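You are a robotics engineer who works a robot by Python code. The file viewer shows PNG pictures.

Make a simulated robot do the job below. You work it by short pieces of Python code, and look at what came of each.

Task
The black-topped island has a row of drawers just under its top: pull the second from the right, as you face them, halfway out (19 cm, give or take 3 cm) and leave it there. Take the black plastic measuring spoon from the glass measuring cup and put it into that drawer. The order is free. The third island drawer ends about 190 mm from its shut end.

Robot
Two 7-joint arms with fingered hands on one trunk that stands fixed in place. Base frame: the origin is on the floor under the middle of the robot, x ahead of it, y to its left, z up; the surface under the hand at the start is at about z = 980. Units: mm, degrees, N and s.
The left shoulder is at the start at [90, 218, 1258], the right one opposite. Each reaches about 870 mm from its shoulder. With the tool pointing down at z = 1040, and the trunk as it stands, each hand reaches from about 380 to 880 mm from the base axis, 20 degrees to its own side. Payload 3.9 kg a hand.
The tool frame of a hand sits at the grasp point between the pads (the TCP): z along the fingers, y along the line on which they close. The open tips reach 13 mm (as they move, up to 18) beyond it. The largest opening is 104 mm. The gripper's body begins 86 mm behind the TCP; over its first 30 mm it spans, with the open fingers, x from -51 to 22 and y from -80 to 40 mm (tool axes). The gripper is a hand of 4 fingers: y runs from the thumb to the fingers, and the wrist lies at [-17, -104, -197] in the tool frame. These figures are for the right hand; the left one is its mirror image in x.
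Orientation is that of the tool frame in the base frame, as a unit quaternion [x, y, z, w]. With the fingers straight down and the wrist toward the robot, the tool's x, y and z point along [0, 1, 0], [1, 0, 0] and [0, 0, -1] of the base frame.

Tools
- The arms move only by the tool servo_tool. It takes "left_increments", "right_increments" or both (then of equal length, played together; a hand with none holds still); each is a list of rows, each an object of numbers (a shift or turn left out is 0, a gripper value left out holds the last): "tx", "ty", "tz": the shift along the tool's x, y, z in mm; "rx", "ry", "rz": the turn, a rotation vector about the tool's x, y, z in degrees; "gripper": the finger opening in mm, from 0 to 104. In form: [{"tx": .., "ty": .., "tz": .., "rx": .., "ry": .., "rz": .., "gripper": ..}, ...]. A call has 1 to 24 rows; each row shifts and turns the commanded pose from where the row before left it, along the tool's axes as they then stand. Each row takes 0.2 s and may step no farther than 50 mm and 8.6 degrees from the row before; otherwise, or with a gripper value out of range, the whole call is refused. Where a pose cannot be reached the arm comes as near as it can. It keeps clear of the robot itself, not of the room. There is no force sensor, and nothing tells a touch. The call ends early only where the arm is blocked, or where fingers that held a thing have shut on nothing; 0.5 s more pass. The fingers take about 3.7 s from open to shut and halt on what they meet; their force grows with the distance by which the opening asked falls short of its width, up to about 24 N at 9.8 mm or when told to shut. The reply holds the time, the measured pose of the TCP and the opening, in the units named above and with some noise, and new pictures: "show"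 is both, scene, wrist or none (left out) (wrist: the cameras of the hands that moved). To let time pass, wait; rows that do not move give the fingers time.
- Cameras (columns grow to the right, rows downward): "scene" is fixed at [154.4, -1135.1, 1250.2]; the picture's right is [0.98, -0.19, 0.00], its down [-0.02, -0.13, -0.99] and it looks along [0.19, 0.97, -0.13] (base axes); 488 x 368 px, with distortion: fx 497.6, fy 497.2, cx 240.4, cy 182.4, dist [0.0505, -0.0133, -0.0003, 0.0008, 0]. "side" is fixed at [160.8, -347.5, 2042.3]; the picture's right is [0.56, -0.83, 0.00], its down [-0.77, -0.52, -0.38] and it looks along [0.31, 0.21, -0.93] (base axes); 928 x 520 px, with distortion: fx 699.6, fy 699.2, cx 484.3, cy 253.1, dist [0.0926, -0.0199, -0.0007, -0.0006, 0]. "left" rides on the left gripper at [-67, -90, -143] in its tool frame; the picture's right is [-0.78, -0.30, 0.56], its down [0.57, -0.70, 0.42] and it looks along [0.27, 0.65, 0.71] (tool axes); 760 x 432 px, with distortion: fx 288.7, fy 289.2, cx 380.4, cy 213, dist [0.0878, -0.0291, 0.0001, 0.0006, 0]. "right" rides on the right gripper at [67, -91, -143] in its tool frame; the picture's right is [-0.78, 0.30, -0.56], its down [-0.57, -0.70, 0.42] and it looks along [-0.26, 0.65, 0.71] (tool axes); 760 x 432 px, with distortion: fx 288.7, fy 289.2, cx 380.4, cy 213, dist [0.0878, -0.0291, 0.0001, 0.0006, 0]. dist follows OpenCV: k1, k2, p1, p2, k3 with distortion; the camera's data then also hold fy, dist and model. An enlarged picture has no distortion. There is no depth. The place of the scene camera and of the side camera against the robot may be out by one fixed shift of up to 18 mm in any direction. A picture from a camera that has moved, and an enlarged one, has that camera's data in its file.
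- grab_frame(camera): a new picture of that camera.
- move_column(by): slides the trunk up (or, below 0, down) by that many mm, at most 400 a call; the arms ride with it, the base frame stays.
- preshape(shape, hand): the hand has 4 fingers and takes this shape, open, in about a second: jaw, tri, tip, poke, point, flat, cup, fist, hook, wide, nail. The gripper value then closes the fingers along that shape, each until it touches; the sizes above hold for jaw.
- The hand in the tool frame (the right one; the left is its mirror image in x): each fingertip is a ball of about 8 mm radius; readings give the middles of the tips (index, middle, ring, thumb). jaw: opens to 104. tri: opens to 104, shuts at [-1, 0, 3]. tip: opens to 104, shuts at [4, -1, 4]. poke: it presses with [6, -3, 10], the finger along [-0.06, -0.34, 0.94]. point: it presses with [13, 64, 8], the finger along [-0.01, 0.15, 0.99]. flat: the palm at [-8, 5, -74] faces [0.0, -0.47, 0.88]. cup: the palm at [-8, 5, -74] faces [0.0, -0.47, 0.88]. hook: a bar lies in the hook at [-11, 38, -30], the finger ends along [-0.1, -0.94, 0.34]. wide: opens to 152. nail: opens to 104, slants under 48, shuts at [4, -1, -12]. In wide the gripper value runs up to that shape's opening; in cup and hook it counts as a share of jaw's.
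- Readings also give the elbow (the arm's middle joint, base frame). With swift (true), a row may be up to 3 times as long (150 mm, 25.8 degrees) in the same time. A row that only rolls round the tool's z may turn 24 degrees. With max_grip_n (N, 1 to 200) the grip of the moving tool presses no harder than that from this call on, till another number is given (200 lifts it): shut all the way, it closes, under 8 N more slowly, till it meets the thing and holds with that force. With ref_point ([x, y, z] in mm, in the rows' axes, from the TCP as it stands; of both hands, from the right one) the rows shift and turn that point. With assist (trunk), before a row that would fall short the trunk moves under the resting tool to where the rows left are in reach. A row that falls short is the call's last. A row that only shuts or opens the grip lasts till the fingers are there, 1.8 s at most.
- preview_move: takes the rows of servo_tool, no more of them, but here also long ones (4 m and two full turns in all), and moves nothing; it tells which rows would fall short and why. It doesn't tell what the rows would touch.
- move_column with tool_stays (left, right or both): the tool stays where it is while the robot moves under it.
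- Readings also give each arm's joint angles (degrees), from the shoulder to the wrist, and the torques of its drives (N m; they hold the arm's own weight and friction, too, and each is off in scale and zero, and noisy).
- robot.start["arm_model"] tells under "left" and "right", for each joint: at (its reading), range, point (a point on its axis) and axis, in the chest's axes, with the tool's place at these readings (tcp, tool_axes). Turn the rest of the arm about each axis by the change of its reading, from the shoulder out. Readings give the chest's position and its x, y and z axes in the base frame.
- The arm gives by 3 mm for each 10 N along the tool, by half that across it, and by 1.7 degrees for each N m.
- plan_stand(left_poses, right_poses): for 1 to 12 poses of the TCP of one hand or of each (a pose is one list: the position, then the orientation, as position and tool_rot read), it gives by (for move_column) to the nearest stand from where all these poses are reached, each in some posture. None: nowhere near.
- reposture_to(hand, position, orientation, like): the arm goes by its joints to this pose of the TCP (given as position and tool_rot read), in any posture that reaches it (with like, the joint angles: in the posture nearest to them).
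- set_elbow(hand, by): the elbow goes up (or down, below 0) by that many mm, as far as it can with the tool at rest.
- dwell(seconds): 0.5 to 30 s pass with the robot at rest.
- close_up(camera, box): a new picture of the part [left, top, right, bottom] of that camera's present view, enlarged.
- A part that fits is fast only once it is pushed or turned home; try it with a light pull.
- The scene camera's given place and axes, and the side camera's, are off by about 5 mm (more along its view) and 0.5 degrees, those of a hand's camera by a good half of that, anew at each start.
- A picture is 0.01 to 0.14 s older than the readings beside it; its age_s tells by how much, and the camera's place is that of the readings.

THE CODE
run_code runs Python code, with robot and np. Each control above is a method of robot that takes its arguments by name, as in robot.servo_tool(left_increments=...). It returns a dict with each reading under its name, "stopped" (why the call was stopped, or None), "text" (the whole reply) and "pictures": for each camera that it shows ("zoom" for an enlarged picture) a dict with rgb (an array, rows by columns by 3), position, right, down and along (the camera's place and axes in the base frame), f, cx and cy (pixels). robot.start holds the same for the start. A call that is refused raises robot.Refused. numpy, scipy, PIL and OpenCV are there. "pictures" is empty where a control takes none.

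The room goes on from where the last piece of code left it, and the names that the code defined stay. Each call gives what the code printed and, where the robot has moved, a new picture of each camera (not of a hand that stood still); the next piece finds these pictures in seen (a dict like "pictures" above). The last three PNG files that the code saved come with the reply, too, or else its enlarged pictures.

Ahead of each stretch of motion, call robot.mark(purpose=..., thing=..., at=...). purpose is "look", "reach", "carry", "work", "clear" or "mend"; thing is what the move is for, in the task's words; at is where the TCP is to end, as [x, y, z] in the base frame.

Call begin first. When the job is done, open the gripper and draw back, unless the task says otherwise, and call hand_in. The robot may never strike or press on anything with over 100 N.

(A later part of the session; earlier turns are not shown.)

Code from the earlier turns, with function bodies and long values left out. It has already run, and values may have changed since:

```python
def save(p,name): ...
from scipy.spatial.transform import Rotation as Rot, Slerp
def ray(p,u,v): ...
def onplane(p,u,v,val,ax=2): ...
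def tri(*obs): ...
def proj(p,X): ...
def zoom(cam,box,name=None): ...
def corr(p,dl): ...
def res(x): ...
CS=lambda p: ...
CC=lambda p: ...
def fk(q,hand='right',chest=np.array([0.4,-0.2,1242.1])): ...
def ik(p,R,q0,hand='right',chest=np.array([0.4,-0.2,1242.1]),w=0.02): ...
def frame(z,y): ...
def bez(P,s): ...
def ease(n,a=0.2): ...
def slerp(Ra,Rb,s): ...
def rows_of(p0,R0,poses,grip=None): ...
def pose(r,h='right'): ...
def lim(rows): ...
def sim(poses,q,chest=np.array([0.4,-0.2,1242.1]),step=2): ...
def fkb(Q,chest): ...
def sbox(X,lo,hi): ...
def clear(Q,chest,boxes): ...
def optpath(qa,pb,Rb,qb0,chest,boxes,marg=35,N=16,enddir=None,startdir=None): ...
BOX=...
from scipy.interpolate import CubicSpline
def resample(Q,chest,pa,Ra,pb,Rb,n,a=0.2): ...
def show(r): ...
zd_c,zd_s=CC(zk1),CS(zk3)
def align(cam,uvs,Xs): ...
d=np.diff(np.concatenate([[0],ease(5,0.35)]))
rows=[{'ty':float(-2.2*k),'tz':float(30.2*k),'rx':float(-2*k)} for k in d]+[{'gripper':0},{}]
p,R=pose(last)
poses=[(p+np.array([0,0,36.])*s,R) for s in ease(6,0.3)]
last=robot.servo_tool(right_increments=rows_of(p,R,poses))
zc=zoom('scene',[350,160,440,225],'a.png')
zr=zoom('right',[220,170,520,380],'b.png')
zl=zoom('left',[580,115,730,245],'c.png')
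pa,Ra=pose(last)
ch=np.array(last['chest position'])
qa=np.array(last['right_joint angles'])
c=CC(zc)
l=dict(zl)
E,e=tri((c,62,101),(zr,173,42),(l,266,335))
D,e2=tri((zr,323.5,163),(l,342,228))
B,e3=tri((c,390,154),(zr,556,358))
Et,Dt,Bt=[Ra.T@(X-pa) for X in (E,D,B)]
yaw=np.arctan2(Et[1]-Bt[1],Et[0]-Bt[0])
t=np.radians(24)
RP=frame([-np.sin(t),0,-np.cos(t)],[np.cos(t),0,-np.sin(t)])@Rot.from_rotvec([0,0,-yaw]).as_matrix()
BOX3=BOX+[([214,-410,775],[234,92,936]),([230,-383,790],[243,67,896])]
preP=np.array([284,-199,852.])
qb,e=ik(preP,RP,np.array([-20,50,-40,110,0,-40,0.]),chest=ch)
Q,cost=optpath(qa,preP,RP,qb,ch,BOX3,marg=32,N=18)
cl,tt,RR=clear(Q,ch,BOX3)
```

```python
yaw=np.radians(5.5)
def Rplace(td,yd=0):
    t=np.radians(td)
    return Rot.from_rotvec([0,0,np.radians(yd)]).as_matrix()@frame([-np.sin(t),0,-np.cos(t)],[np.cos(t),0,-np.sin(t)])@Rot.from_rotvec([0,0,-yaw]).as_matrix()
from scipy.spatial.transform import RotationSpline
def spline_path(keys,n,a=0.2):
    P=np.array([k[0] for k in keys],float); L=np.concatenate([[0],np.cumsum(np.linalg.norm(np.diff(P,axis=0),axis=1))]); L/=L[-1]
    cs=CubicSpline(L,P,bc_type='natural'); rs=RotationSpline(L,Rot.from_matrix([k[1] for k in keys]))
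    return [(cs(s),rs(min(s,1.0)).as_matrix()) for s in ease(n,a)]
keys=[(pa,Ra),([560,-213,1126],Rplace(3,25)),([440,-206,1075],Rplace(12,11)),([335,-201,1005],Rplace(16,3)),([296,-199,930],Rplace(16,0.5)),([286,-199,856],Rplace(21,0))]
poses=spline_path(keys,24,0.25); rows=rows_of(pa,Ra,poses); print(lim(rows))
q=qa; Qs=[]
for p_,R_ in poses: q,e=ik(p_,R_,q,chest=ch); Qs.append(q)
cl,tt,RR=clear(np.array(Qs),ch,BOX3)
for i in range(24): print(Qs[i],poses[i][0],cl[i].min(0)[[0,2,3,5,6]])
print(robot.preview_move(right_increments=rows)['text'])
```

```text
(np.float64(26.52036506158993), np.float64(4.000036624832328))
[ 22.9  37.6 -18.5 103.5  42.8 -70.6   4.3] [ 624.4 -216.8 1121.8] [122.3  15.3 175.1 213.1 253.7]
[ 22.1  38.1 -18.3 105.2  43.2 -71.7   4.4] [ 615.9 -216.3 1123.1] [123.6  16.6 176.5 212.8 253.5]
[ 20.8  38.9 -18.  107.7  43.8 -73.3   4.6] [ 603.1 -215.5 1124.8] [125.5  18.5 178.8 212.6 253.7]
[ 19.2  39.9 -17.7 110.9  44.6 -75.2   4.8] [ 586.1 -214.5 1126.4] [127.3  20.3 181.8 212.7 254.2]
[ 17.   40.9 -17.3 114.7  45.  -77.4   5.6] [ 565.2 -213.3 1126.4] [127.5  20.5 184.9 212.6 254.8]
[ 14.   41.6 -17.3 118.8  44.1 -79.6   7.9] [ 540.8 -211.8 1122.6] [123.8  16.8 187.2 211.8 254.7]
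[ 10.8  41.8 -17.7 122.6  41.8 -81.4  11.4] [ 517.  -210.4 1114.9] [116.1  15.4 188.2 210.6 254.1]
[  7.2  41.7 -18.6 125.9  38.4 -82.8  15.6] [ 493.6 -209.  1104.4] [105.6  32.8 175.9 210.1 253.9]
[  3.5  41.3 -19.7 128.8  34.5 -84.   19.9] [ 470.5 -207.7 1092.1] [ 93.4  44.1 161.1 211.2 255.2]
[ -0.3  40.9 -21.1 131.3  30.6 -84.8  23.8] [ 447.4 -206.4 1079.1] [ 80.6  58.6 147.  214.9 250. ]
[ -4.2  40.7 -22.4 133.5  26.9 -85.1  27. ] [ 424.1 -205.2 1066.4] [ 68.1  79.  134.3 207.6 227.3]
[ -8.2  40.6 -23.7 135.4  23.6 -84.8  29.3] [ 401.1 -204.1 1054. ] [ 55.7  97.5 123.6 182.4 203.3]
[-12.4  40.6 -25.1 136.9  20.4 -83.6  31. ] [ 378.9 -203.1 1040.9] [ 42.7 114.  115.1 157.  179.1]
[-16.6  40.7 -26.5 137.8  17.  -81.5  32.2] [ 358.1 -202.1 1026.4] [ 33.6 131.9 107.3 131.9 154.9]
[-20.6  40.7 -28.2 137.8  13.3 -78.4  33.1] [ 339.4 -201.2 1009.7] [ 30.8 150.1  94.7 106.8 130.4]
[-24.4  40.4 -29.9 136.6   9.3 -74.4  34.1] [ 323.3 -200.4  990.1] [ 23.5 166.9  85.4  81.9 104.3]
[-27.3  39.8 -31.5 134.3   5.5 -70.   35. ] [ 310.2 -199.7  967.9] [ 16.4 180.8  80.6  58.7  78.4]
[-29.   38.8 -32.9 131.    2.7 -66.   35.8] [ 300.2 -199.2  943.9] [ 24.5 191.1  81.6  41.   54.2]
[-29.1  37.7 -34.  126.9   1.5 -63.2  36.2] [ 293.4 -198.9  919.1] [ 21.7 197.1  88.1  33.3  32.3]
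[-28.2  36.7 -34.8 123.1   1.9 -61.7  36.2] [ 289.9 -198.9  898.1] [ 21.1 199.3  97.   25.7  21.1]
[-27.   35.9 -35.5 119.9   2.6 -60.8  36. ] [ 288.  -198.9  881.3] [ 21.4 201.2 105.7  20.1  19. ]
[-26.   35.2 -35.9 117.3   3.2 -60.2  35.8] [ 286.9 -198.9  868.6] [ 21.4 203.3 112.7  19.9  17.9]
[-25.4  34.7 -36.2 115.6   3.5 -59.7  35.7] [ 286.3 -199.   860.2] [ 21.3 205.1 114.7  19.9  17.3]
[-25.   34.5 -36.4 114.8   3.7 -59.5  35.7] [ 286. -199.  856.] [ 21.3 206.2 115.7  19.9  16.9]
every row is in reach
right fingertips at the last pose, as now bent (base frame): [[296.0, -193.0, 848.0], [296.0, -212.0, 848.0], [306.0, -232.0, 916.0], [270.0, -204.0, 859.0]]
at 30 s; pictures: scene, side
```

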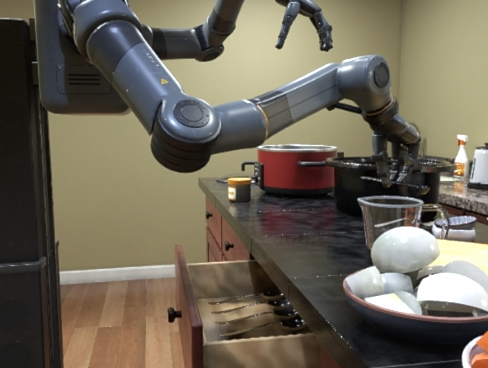

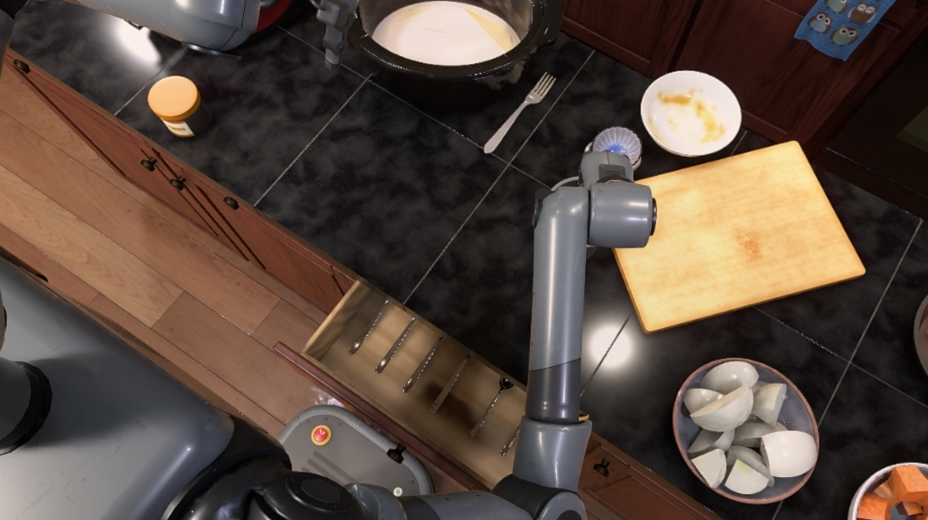

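```python
keys=[(pa,Ra),([560,-213,1129],Rplace(3,25)),([440,-206,1082],Rplace(12,11)),([328,-201,1010],Rplace(16,3)),([292,-199,932],Rplace(16,0.5)),([285,-199,852],Rplace(21,0))]
poses=spline_path(keys,24,0.25); rows=rows_of(pa,Ra,poses)
pv=robot.preview_move(right_increments=rows)['text']; print(pv)
if pv.startswith('every row'):
    last=robot.servo_tool(right_increments=rows); show(last)
    zc=zoom('scene',[165,255,305,360],'a.png')
    zr=zoom('right',[160,120,560,410],'b.png')
```

```text
every row is in reach
right fingertips at the last pose, as now bent (base frame): [[295.0, -193.0, 844.0], [295.0, -212.0, 844.0], [305.0, -232.0, 912.0], [269.0, -204.0, 855.0]]
stopped None
t 35.2
right_position [285.3, -203.4, 852.1]
right_tool_rot [0.658, 0.732, -0.124, -0.13]
right_width 12.1
right_shape tri
right_fingertips [[7.5, 13.7, 4.2], [-11.2, 10.2, 4.3], [-30.3, -4.8, -63.1], [0.3, -15.8, 3.7]]
right_joint angles [-25.5, 34.2, -36.0, 114.1, 3.3, -58.6, 34.7]
right_joint torques [1.4, 3.5, 3.16, 7.09, -0.8, 0.24, -0.2]
right_elbow [-39.5, -367.6, 1187.7]
chest position [0.4, -0.9, 1420.3]
>> right joints allow a turn about the tool's z of: [90.0, -230.0]
at 35 s; pictures: scene, right, side, a.png, b.png
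```

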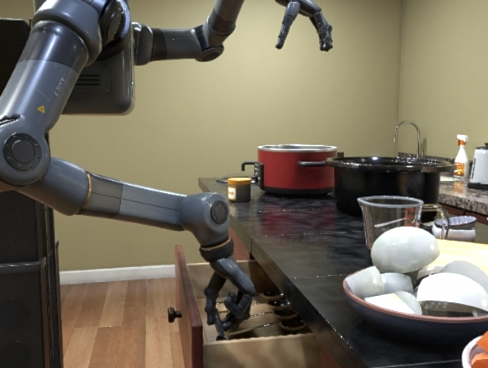

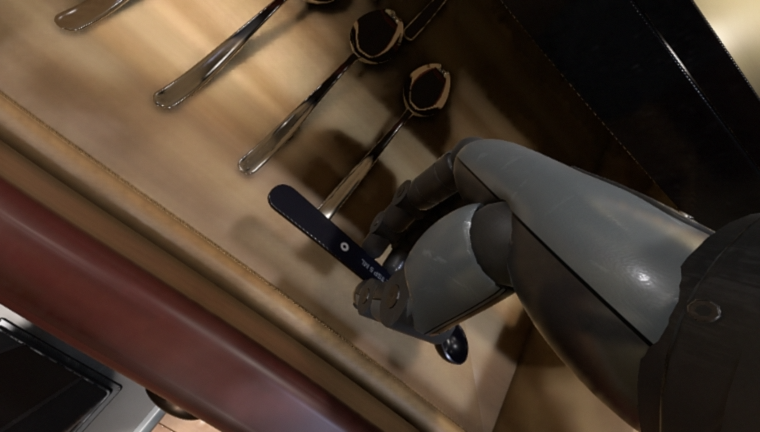

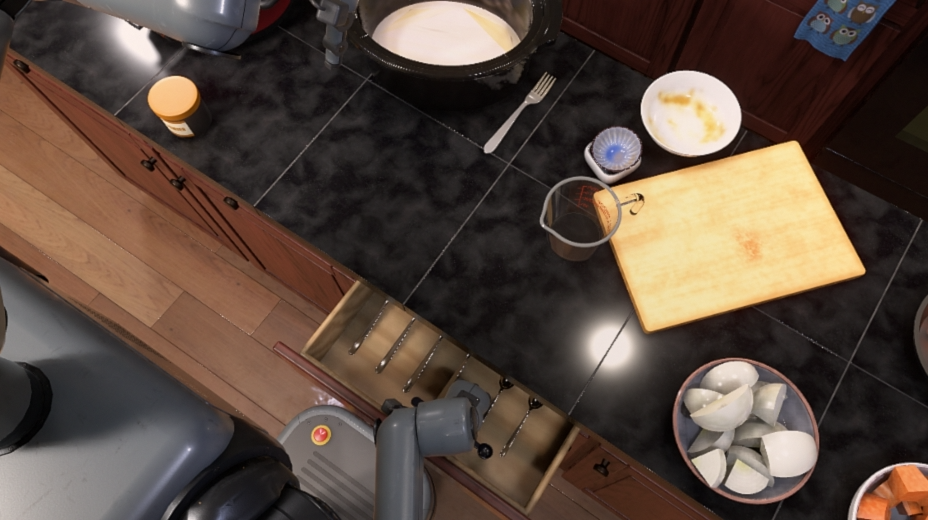

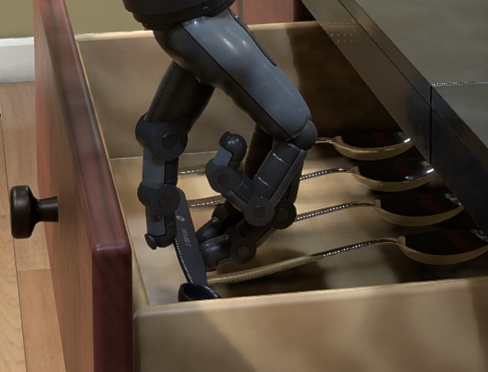

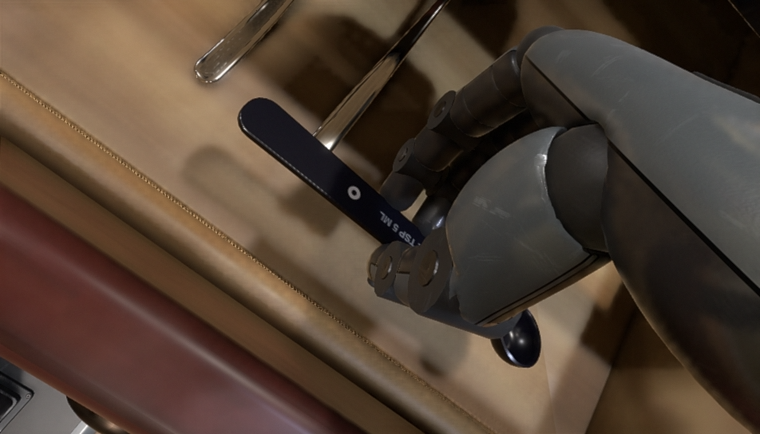

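```python
p,R=pose(last); tips=p+np.array(last['right_fingertips'])@R.T; print(tips)
c=CC(zc); print(proj(c,tips), proj(c,p+R@Dt))
print('spoon',p+R@Et,p+R@Dt,p+R@Bt)
f=robot.grab_frame(camera='right')['pictures']['right']
ca=align(c,[(213,252),(227,146),(163,229),(180,218)],[tips[1],tips[2],tips[3],p+R@Dt])
sh=ca['position']-c['position']; zdc=dict(zd_c); zdc['position']=zd_c['position']+sh
print(tri((zdc,230,241),(zr,200,81)),tri((zd_s,473,218),(zr,200,81)))
print(tri((zdc,221,212),(f,157,105)),tri((zd_s,407,173),(f,157,105)))
print('wall top inner edge',[onplane(zr,*uv,894) for uv in [(0,72),(200,218),(470,412)]])
print('knob',onplane(c,21,211,-157,1))
print('floor/far wall',onplane(zdc,190,177,55,1),onplane(zdc,300,171,55,1),'floor/right wall',onplane(zr,600,395,-374,1))
```

```text
[[ 295.8 -194.6  843.5]
 [ 294.4 -213.5  844.2]
 [ 306.2 -233.4  912. ]
 [ 269.3 -204.8  854.2]]
[[205.  236.6]
 [207.6 249.1]
 [233.8 142.4]
 [160.5 229.1]] [[176.2 208.9]]
spoon [ 280.  -125.8  851.4] [ 281.9 -176.   853.6] [ 282.1 -274.9  847.7]
shift [-0.6  0.9  2. ] [2.6 0.9 1.7]
(array([289.6, -94.9, 802.8]), [0.6, 0.6]) (array([294.1, -91.6, 779.1]), [1.8, 1.8])
(array([290.1, -33.1, 802.9]), [0.6, 0.6]) (array([288.4, -40.1, 815.5]), [1.6, 1.6])
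wall top inner edge [array([243.5, -83.8, 894. ]), array([ 243.6, -137.8,  894. ]), array([ 244.4, -232.6,  894. ])]
knob [ 194.2 -157.   851.5]
floor/far wall [273.4  55.  802.9] [375.1  55.  801.6] floor/right wall [ 293.4 -374.   801.6]
at 35 s; pictures: none, as the robot has not moved
```

```python
p,R=pose(last); Rg=Rot.from_rotvec([0,np.radians(1.5),0]).as_matrix()@R
g=p+np.array([-5.5,3,-31.5])
poses=[(p+(g-p)*s,slerp(R,Rg,s)) for s in ease(6,0.35)]
last=robot.servo_tool(right_increments=rows_of(p,R,poses)+[{},{'gripper':25}]); show(last)
zc=zoom('scene',[165,255,305,360],'a.png')
zr=zoom('right',[160,120,560,410],'b.png')
```

```text
stopped None
t 38.1
right_position [278.7, -197.3, 821.9]
right_tool_rot [0.657, 0.729, -0.13, -0.141]
right_width 26.6
right_shape tri
right_fingertips [[9.1, 19.1, 3.4], [-11.6, 22.6, 3.2], [-29.7, -7.1, -54.4], [-0.3, -21.0, 2.4]]
right_joint angles [-23.7, 32.2, -37.2, 107.7, 3.6, -55.7, 34.4]
right_joint torques [1.77, 3.86, 2.89, 5.28, -0.64, 0.42, -0.18]
right_elbow [-30.8, -357.3, 1181.5]
chest position [-1.2, -0.4, 1420.3]
>> right joints allow a turn about the tool's z of: [90.0, -230.0]
at 38 s; pictures: scene, right, side, a.png, b.png
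```

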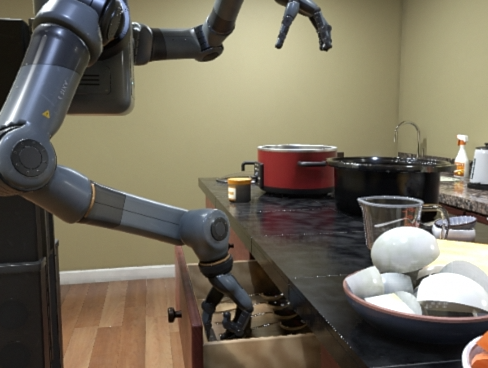

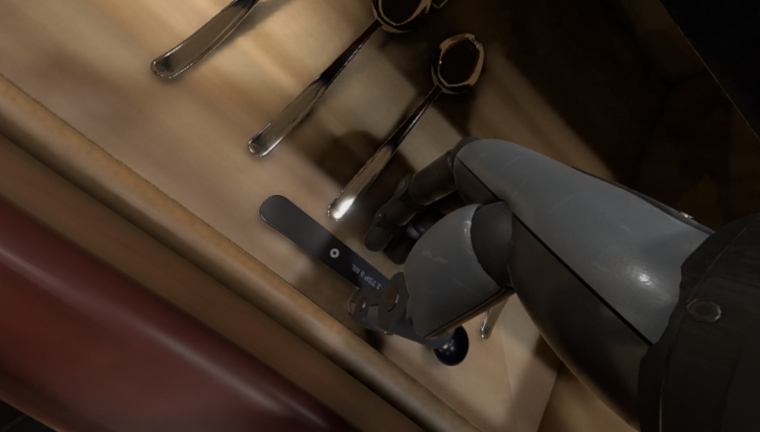

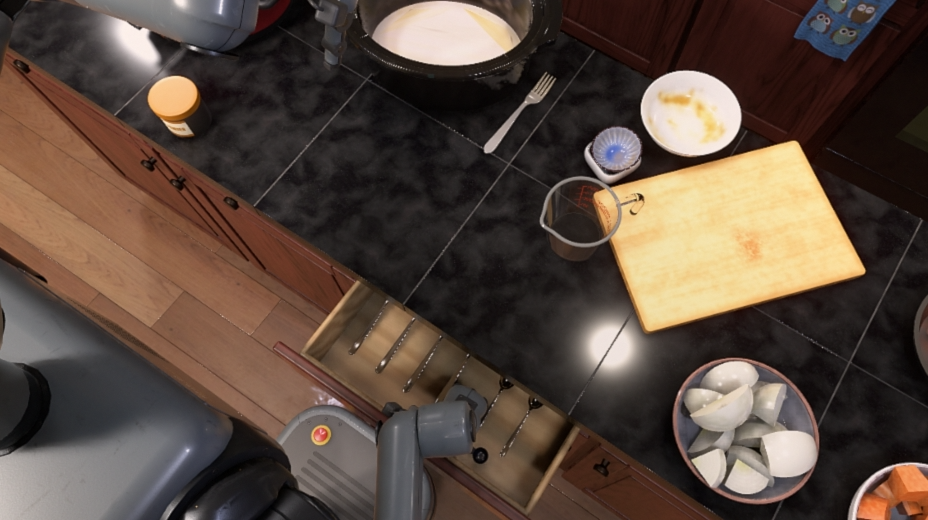

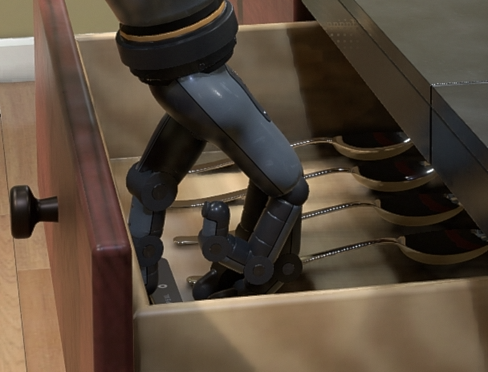

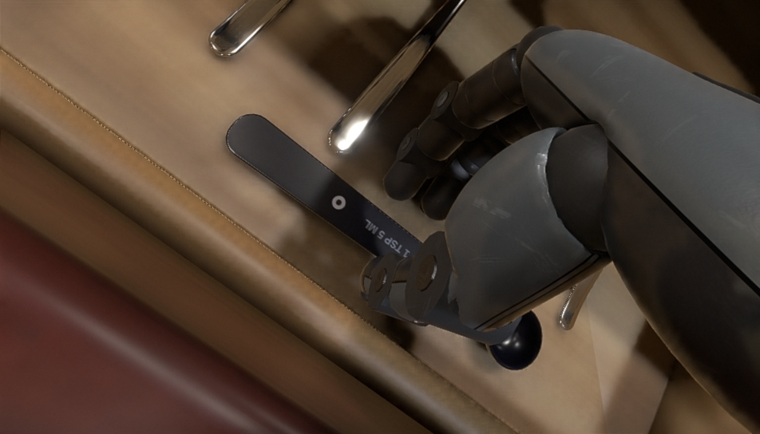

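```python
pa,Ra=pose(last); ch=np.array(last['chest position']); qa=np.array(last['right_joint angles'])
HP=np.array([[8,22,4,10],[0,-22,3,10],[10,44,-32,11],[-12,44,-32,11],[0,-41,-48,14],[10,30,-85,13],[-38,30,-85,13],[-35,20,-45,14],[-12,-10,-105,36],[-15,-50,-135,36],[67,-91,-143,28]],float)
keys=[(pa,Ra),([287,-198,860],Rplace(20,0)),([292,-199,930],Rplace(15,0)),([322,-205,1015],Rplace(13,2)),([410,-220,1090],Rplace(8,6))]
poses=spline_path(keys,15,0.3); rows=rows_of(pa,Ra,poses,[None]*10+[70]+[None]*4); print(lim(rows))
q=qa; Qs=[]
for p_,R_ in poses: q,e=ik(p_,R_,q,chest=ch); Qs.append(q)
cl,tt,RR=clear(np.array(Qs),ch,BOX3)
for i in range(len(poses)): print(Qs[i],poses[i][0],cl[i].min(0)[[0,2,3,5,6]])
pv=robot.preview_move(right_increments=rows)['text']; print(pv)
if pv.startswith('every row') and cl[3:].min()>8:
    robot.mark(purpose='clear',thing='black plastic measuring spoon',at=[410,-220,1090])
    last=robot.servo_tool(right_increments=rows); show(last)
    zc=zoom('scene',[160,255,305,360],'a.png')
    zs=zoom('side',[220,300,580,520],'b.png')
```

```text
(np.float64(28.725143968307627), np.float64(2.174102343497196))
[-24.   32.3 -37.1 109.    3.3 -56.5  34.7] [ 280.  -197.4  827.2] [ 26.  218.  121.8  12.    3. ]
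[-24.6  32.8 -36.6 111.3   3.2 -57.5  34.8] [ 282.8 -197.6  838.5] [ 24.  213.9 118.7  14.2   5.3]
[-25.5  33.7 -35.9 114.7   2.9 -59.   35. ] [ 286.4 -197.9  856.1] [ 21.7 206.4 114.1  16.7  11.8]
[-27.3  34.8 -34.9 119.5   1.9 -60.5  35.4] [ 289.  -198.2  880. ] [ 21.3 201.1 105.1  17.7  14.3]
[-29.6  36.1 -33.9 125.    0.5 -61.8  35.7] [ 290.3 -198.5  908.2] [ 22.7 200.7  90.2  24.5  19.8]
[-31.2  37.4 -32.7 130.3   0.1 -63.7  35.6] [ 292.9 -199.2  936.5] [ 26.5 200.1  79.   27.1  41.4]
[-31.2  38.7 -31.3 134.9   1.6 -67.   35.1] [ 298.9 -200.5  964.6] [ 21.5 194.9  73.6  42.9  68.6]
[-29.7  39.8 -29.5 138.7   4.5 -70.9  34.2] [ 308.7 -202.5  991.4] [ 29.5 185.2  74.5  68.1  96.9]
[-27.   40.6 -27.3 141.2   8.2 -74.8  33.3] [ 322.5 -205.1 1015.7] [ 39.6 171.7  81.3  95.4 124.6]
[-23.7  41.1 -24.9 142.5  12.1 -77.8  32.2] [ 340.2 -208.2 1036.9] [ 45.4 156.9  92.  122.8 151.2]
[-19.9  41.5 -22.5 142.7  16.  -79.9  31.1] [ 360.9 -211.8 1055.6] [ 59.7 137.5 104.9 150.1 177.3]
[-16.3  41.7 -20.5 142.   19.3 -81.2  30.1] [ 380.4 -215.1 1070.2] [ 74.7 118.8 117.7 173.6 199.6]
[-13.6  41.8 -19.1 141.2  21.6 -82.1  29.2] [ 395.5 -217.6 1080.4] [ 85.3 105.5 124.6 191.2 216.3]
[-11.8  41.8 -18.3 140.5  23.1 -82.6  28.7] [ 405.4 -219.2 1087. ] [ 92.   97.5 128.4 202.7 227.3]
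[-10.9  41.9 -17.9 140.2  23.8 -82.8  28.4] [ 410. -220. 1090.] [ 95.1  94.  130.3 208.  232.4]
every row is in reach
right fingertips at the last pose, as now bent (base frame): [[429.0, -209.0, 1082.0], [435.0, -228.0, 1081.0], [419.0, -251.0, 1141.0], [392.0, -226.0, 1088.0]]
stopped None
t 41.4
right_position [411.9, -221.6, 1089.4]
right_tool_rot [0.632, 0.771, -0.052, -0.053]
right_width 72.0
right_shape tri
right_fingertips [[10.5, 42.2, 4.7], [-11.1, 42.0, 4.8], [-29.7, -7.1, -54.4], [0.2, -44.2, 3.1]]
right_joint angles [-10.8, 42.6, -17.8, 139.7, 24.6, -82.5, 28.8]
right_joint torques [5.66, 5.44, 5.5, 5.93, -0.83, 0.38, -0.2]
right_elbow [41.1, -411.9, 1205.2]
chest position [0.7, 1.2, 1421.1]
>> right joints allow a turn about the tool's z of: [80.0, -230.0]
at 41 s; pictures: scene, right, side, a.png, b.png
```

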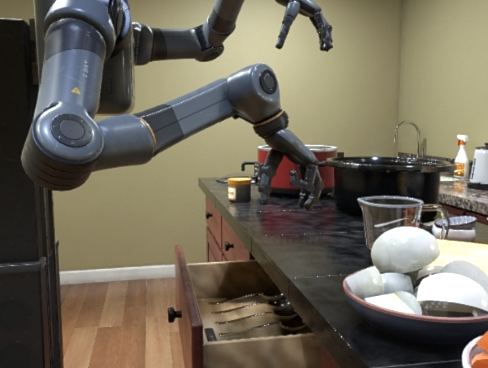

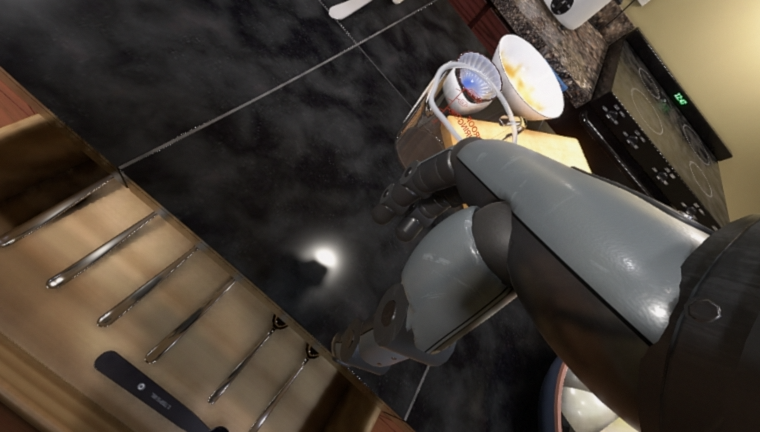

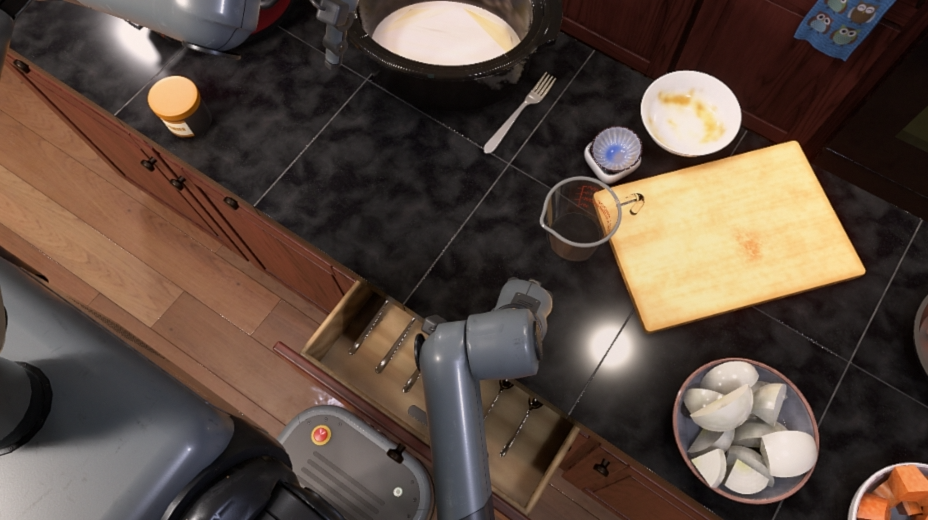

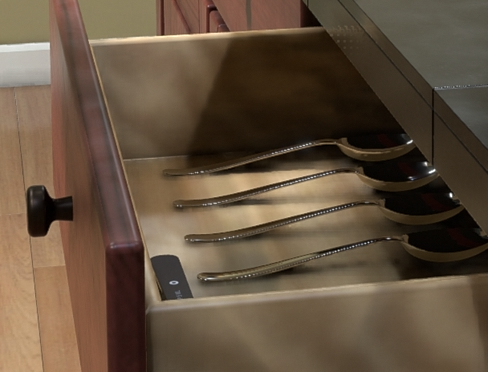

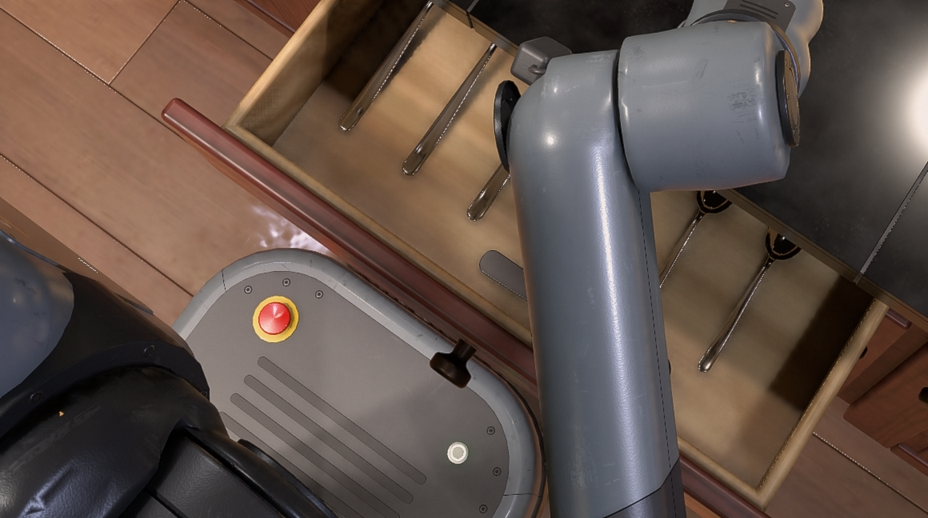

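```python
K,e=tri((CC(zc),39,210.5),(CS(zs),451,370)); print('knob now',K,e,'travel',390.0-K[0])
print('spoon dot',tri((CC(zc),174,283),(seen['right'],141,386)))
```

```text
knob now [ 195.  -157.5  851.4] [0.3, 0.3] travel 195.02171844718225
spoon dot (array([ 272.9, -171.3,  805.7]), [1.4, 1.4])
at 41 s; pictures: none, as the robot has not moved
```

Request:
hand_in()

```text
Handed in.
```

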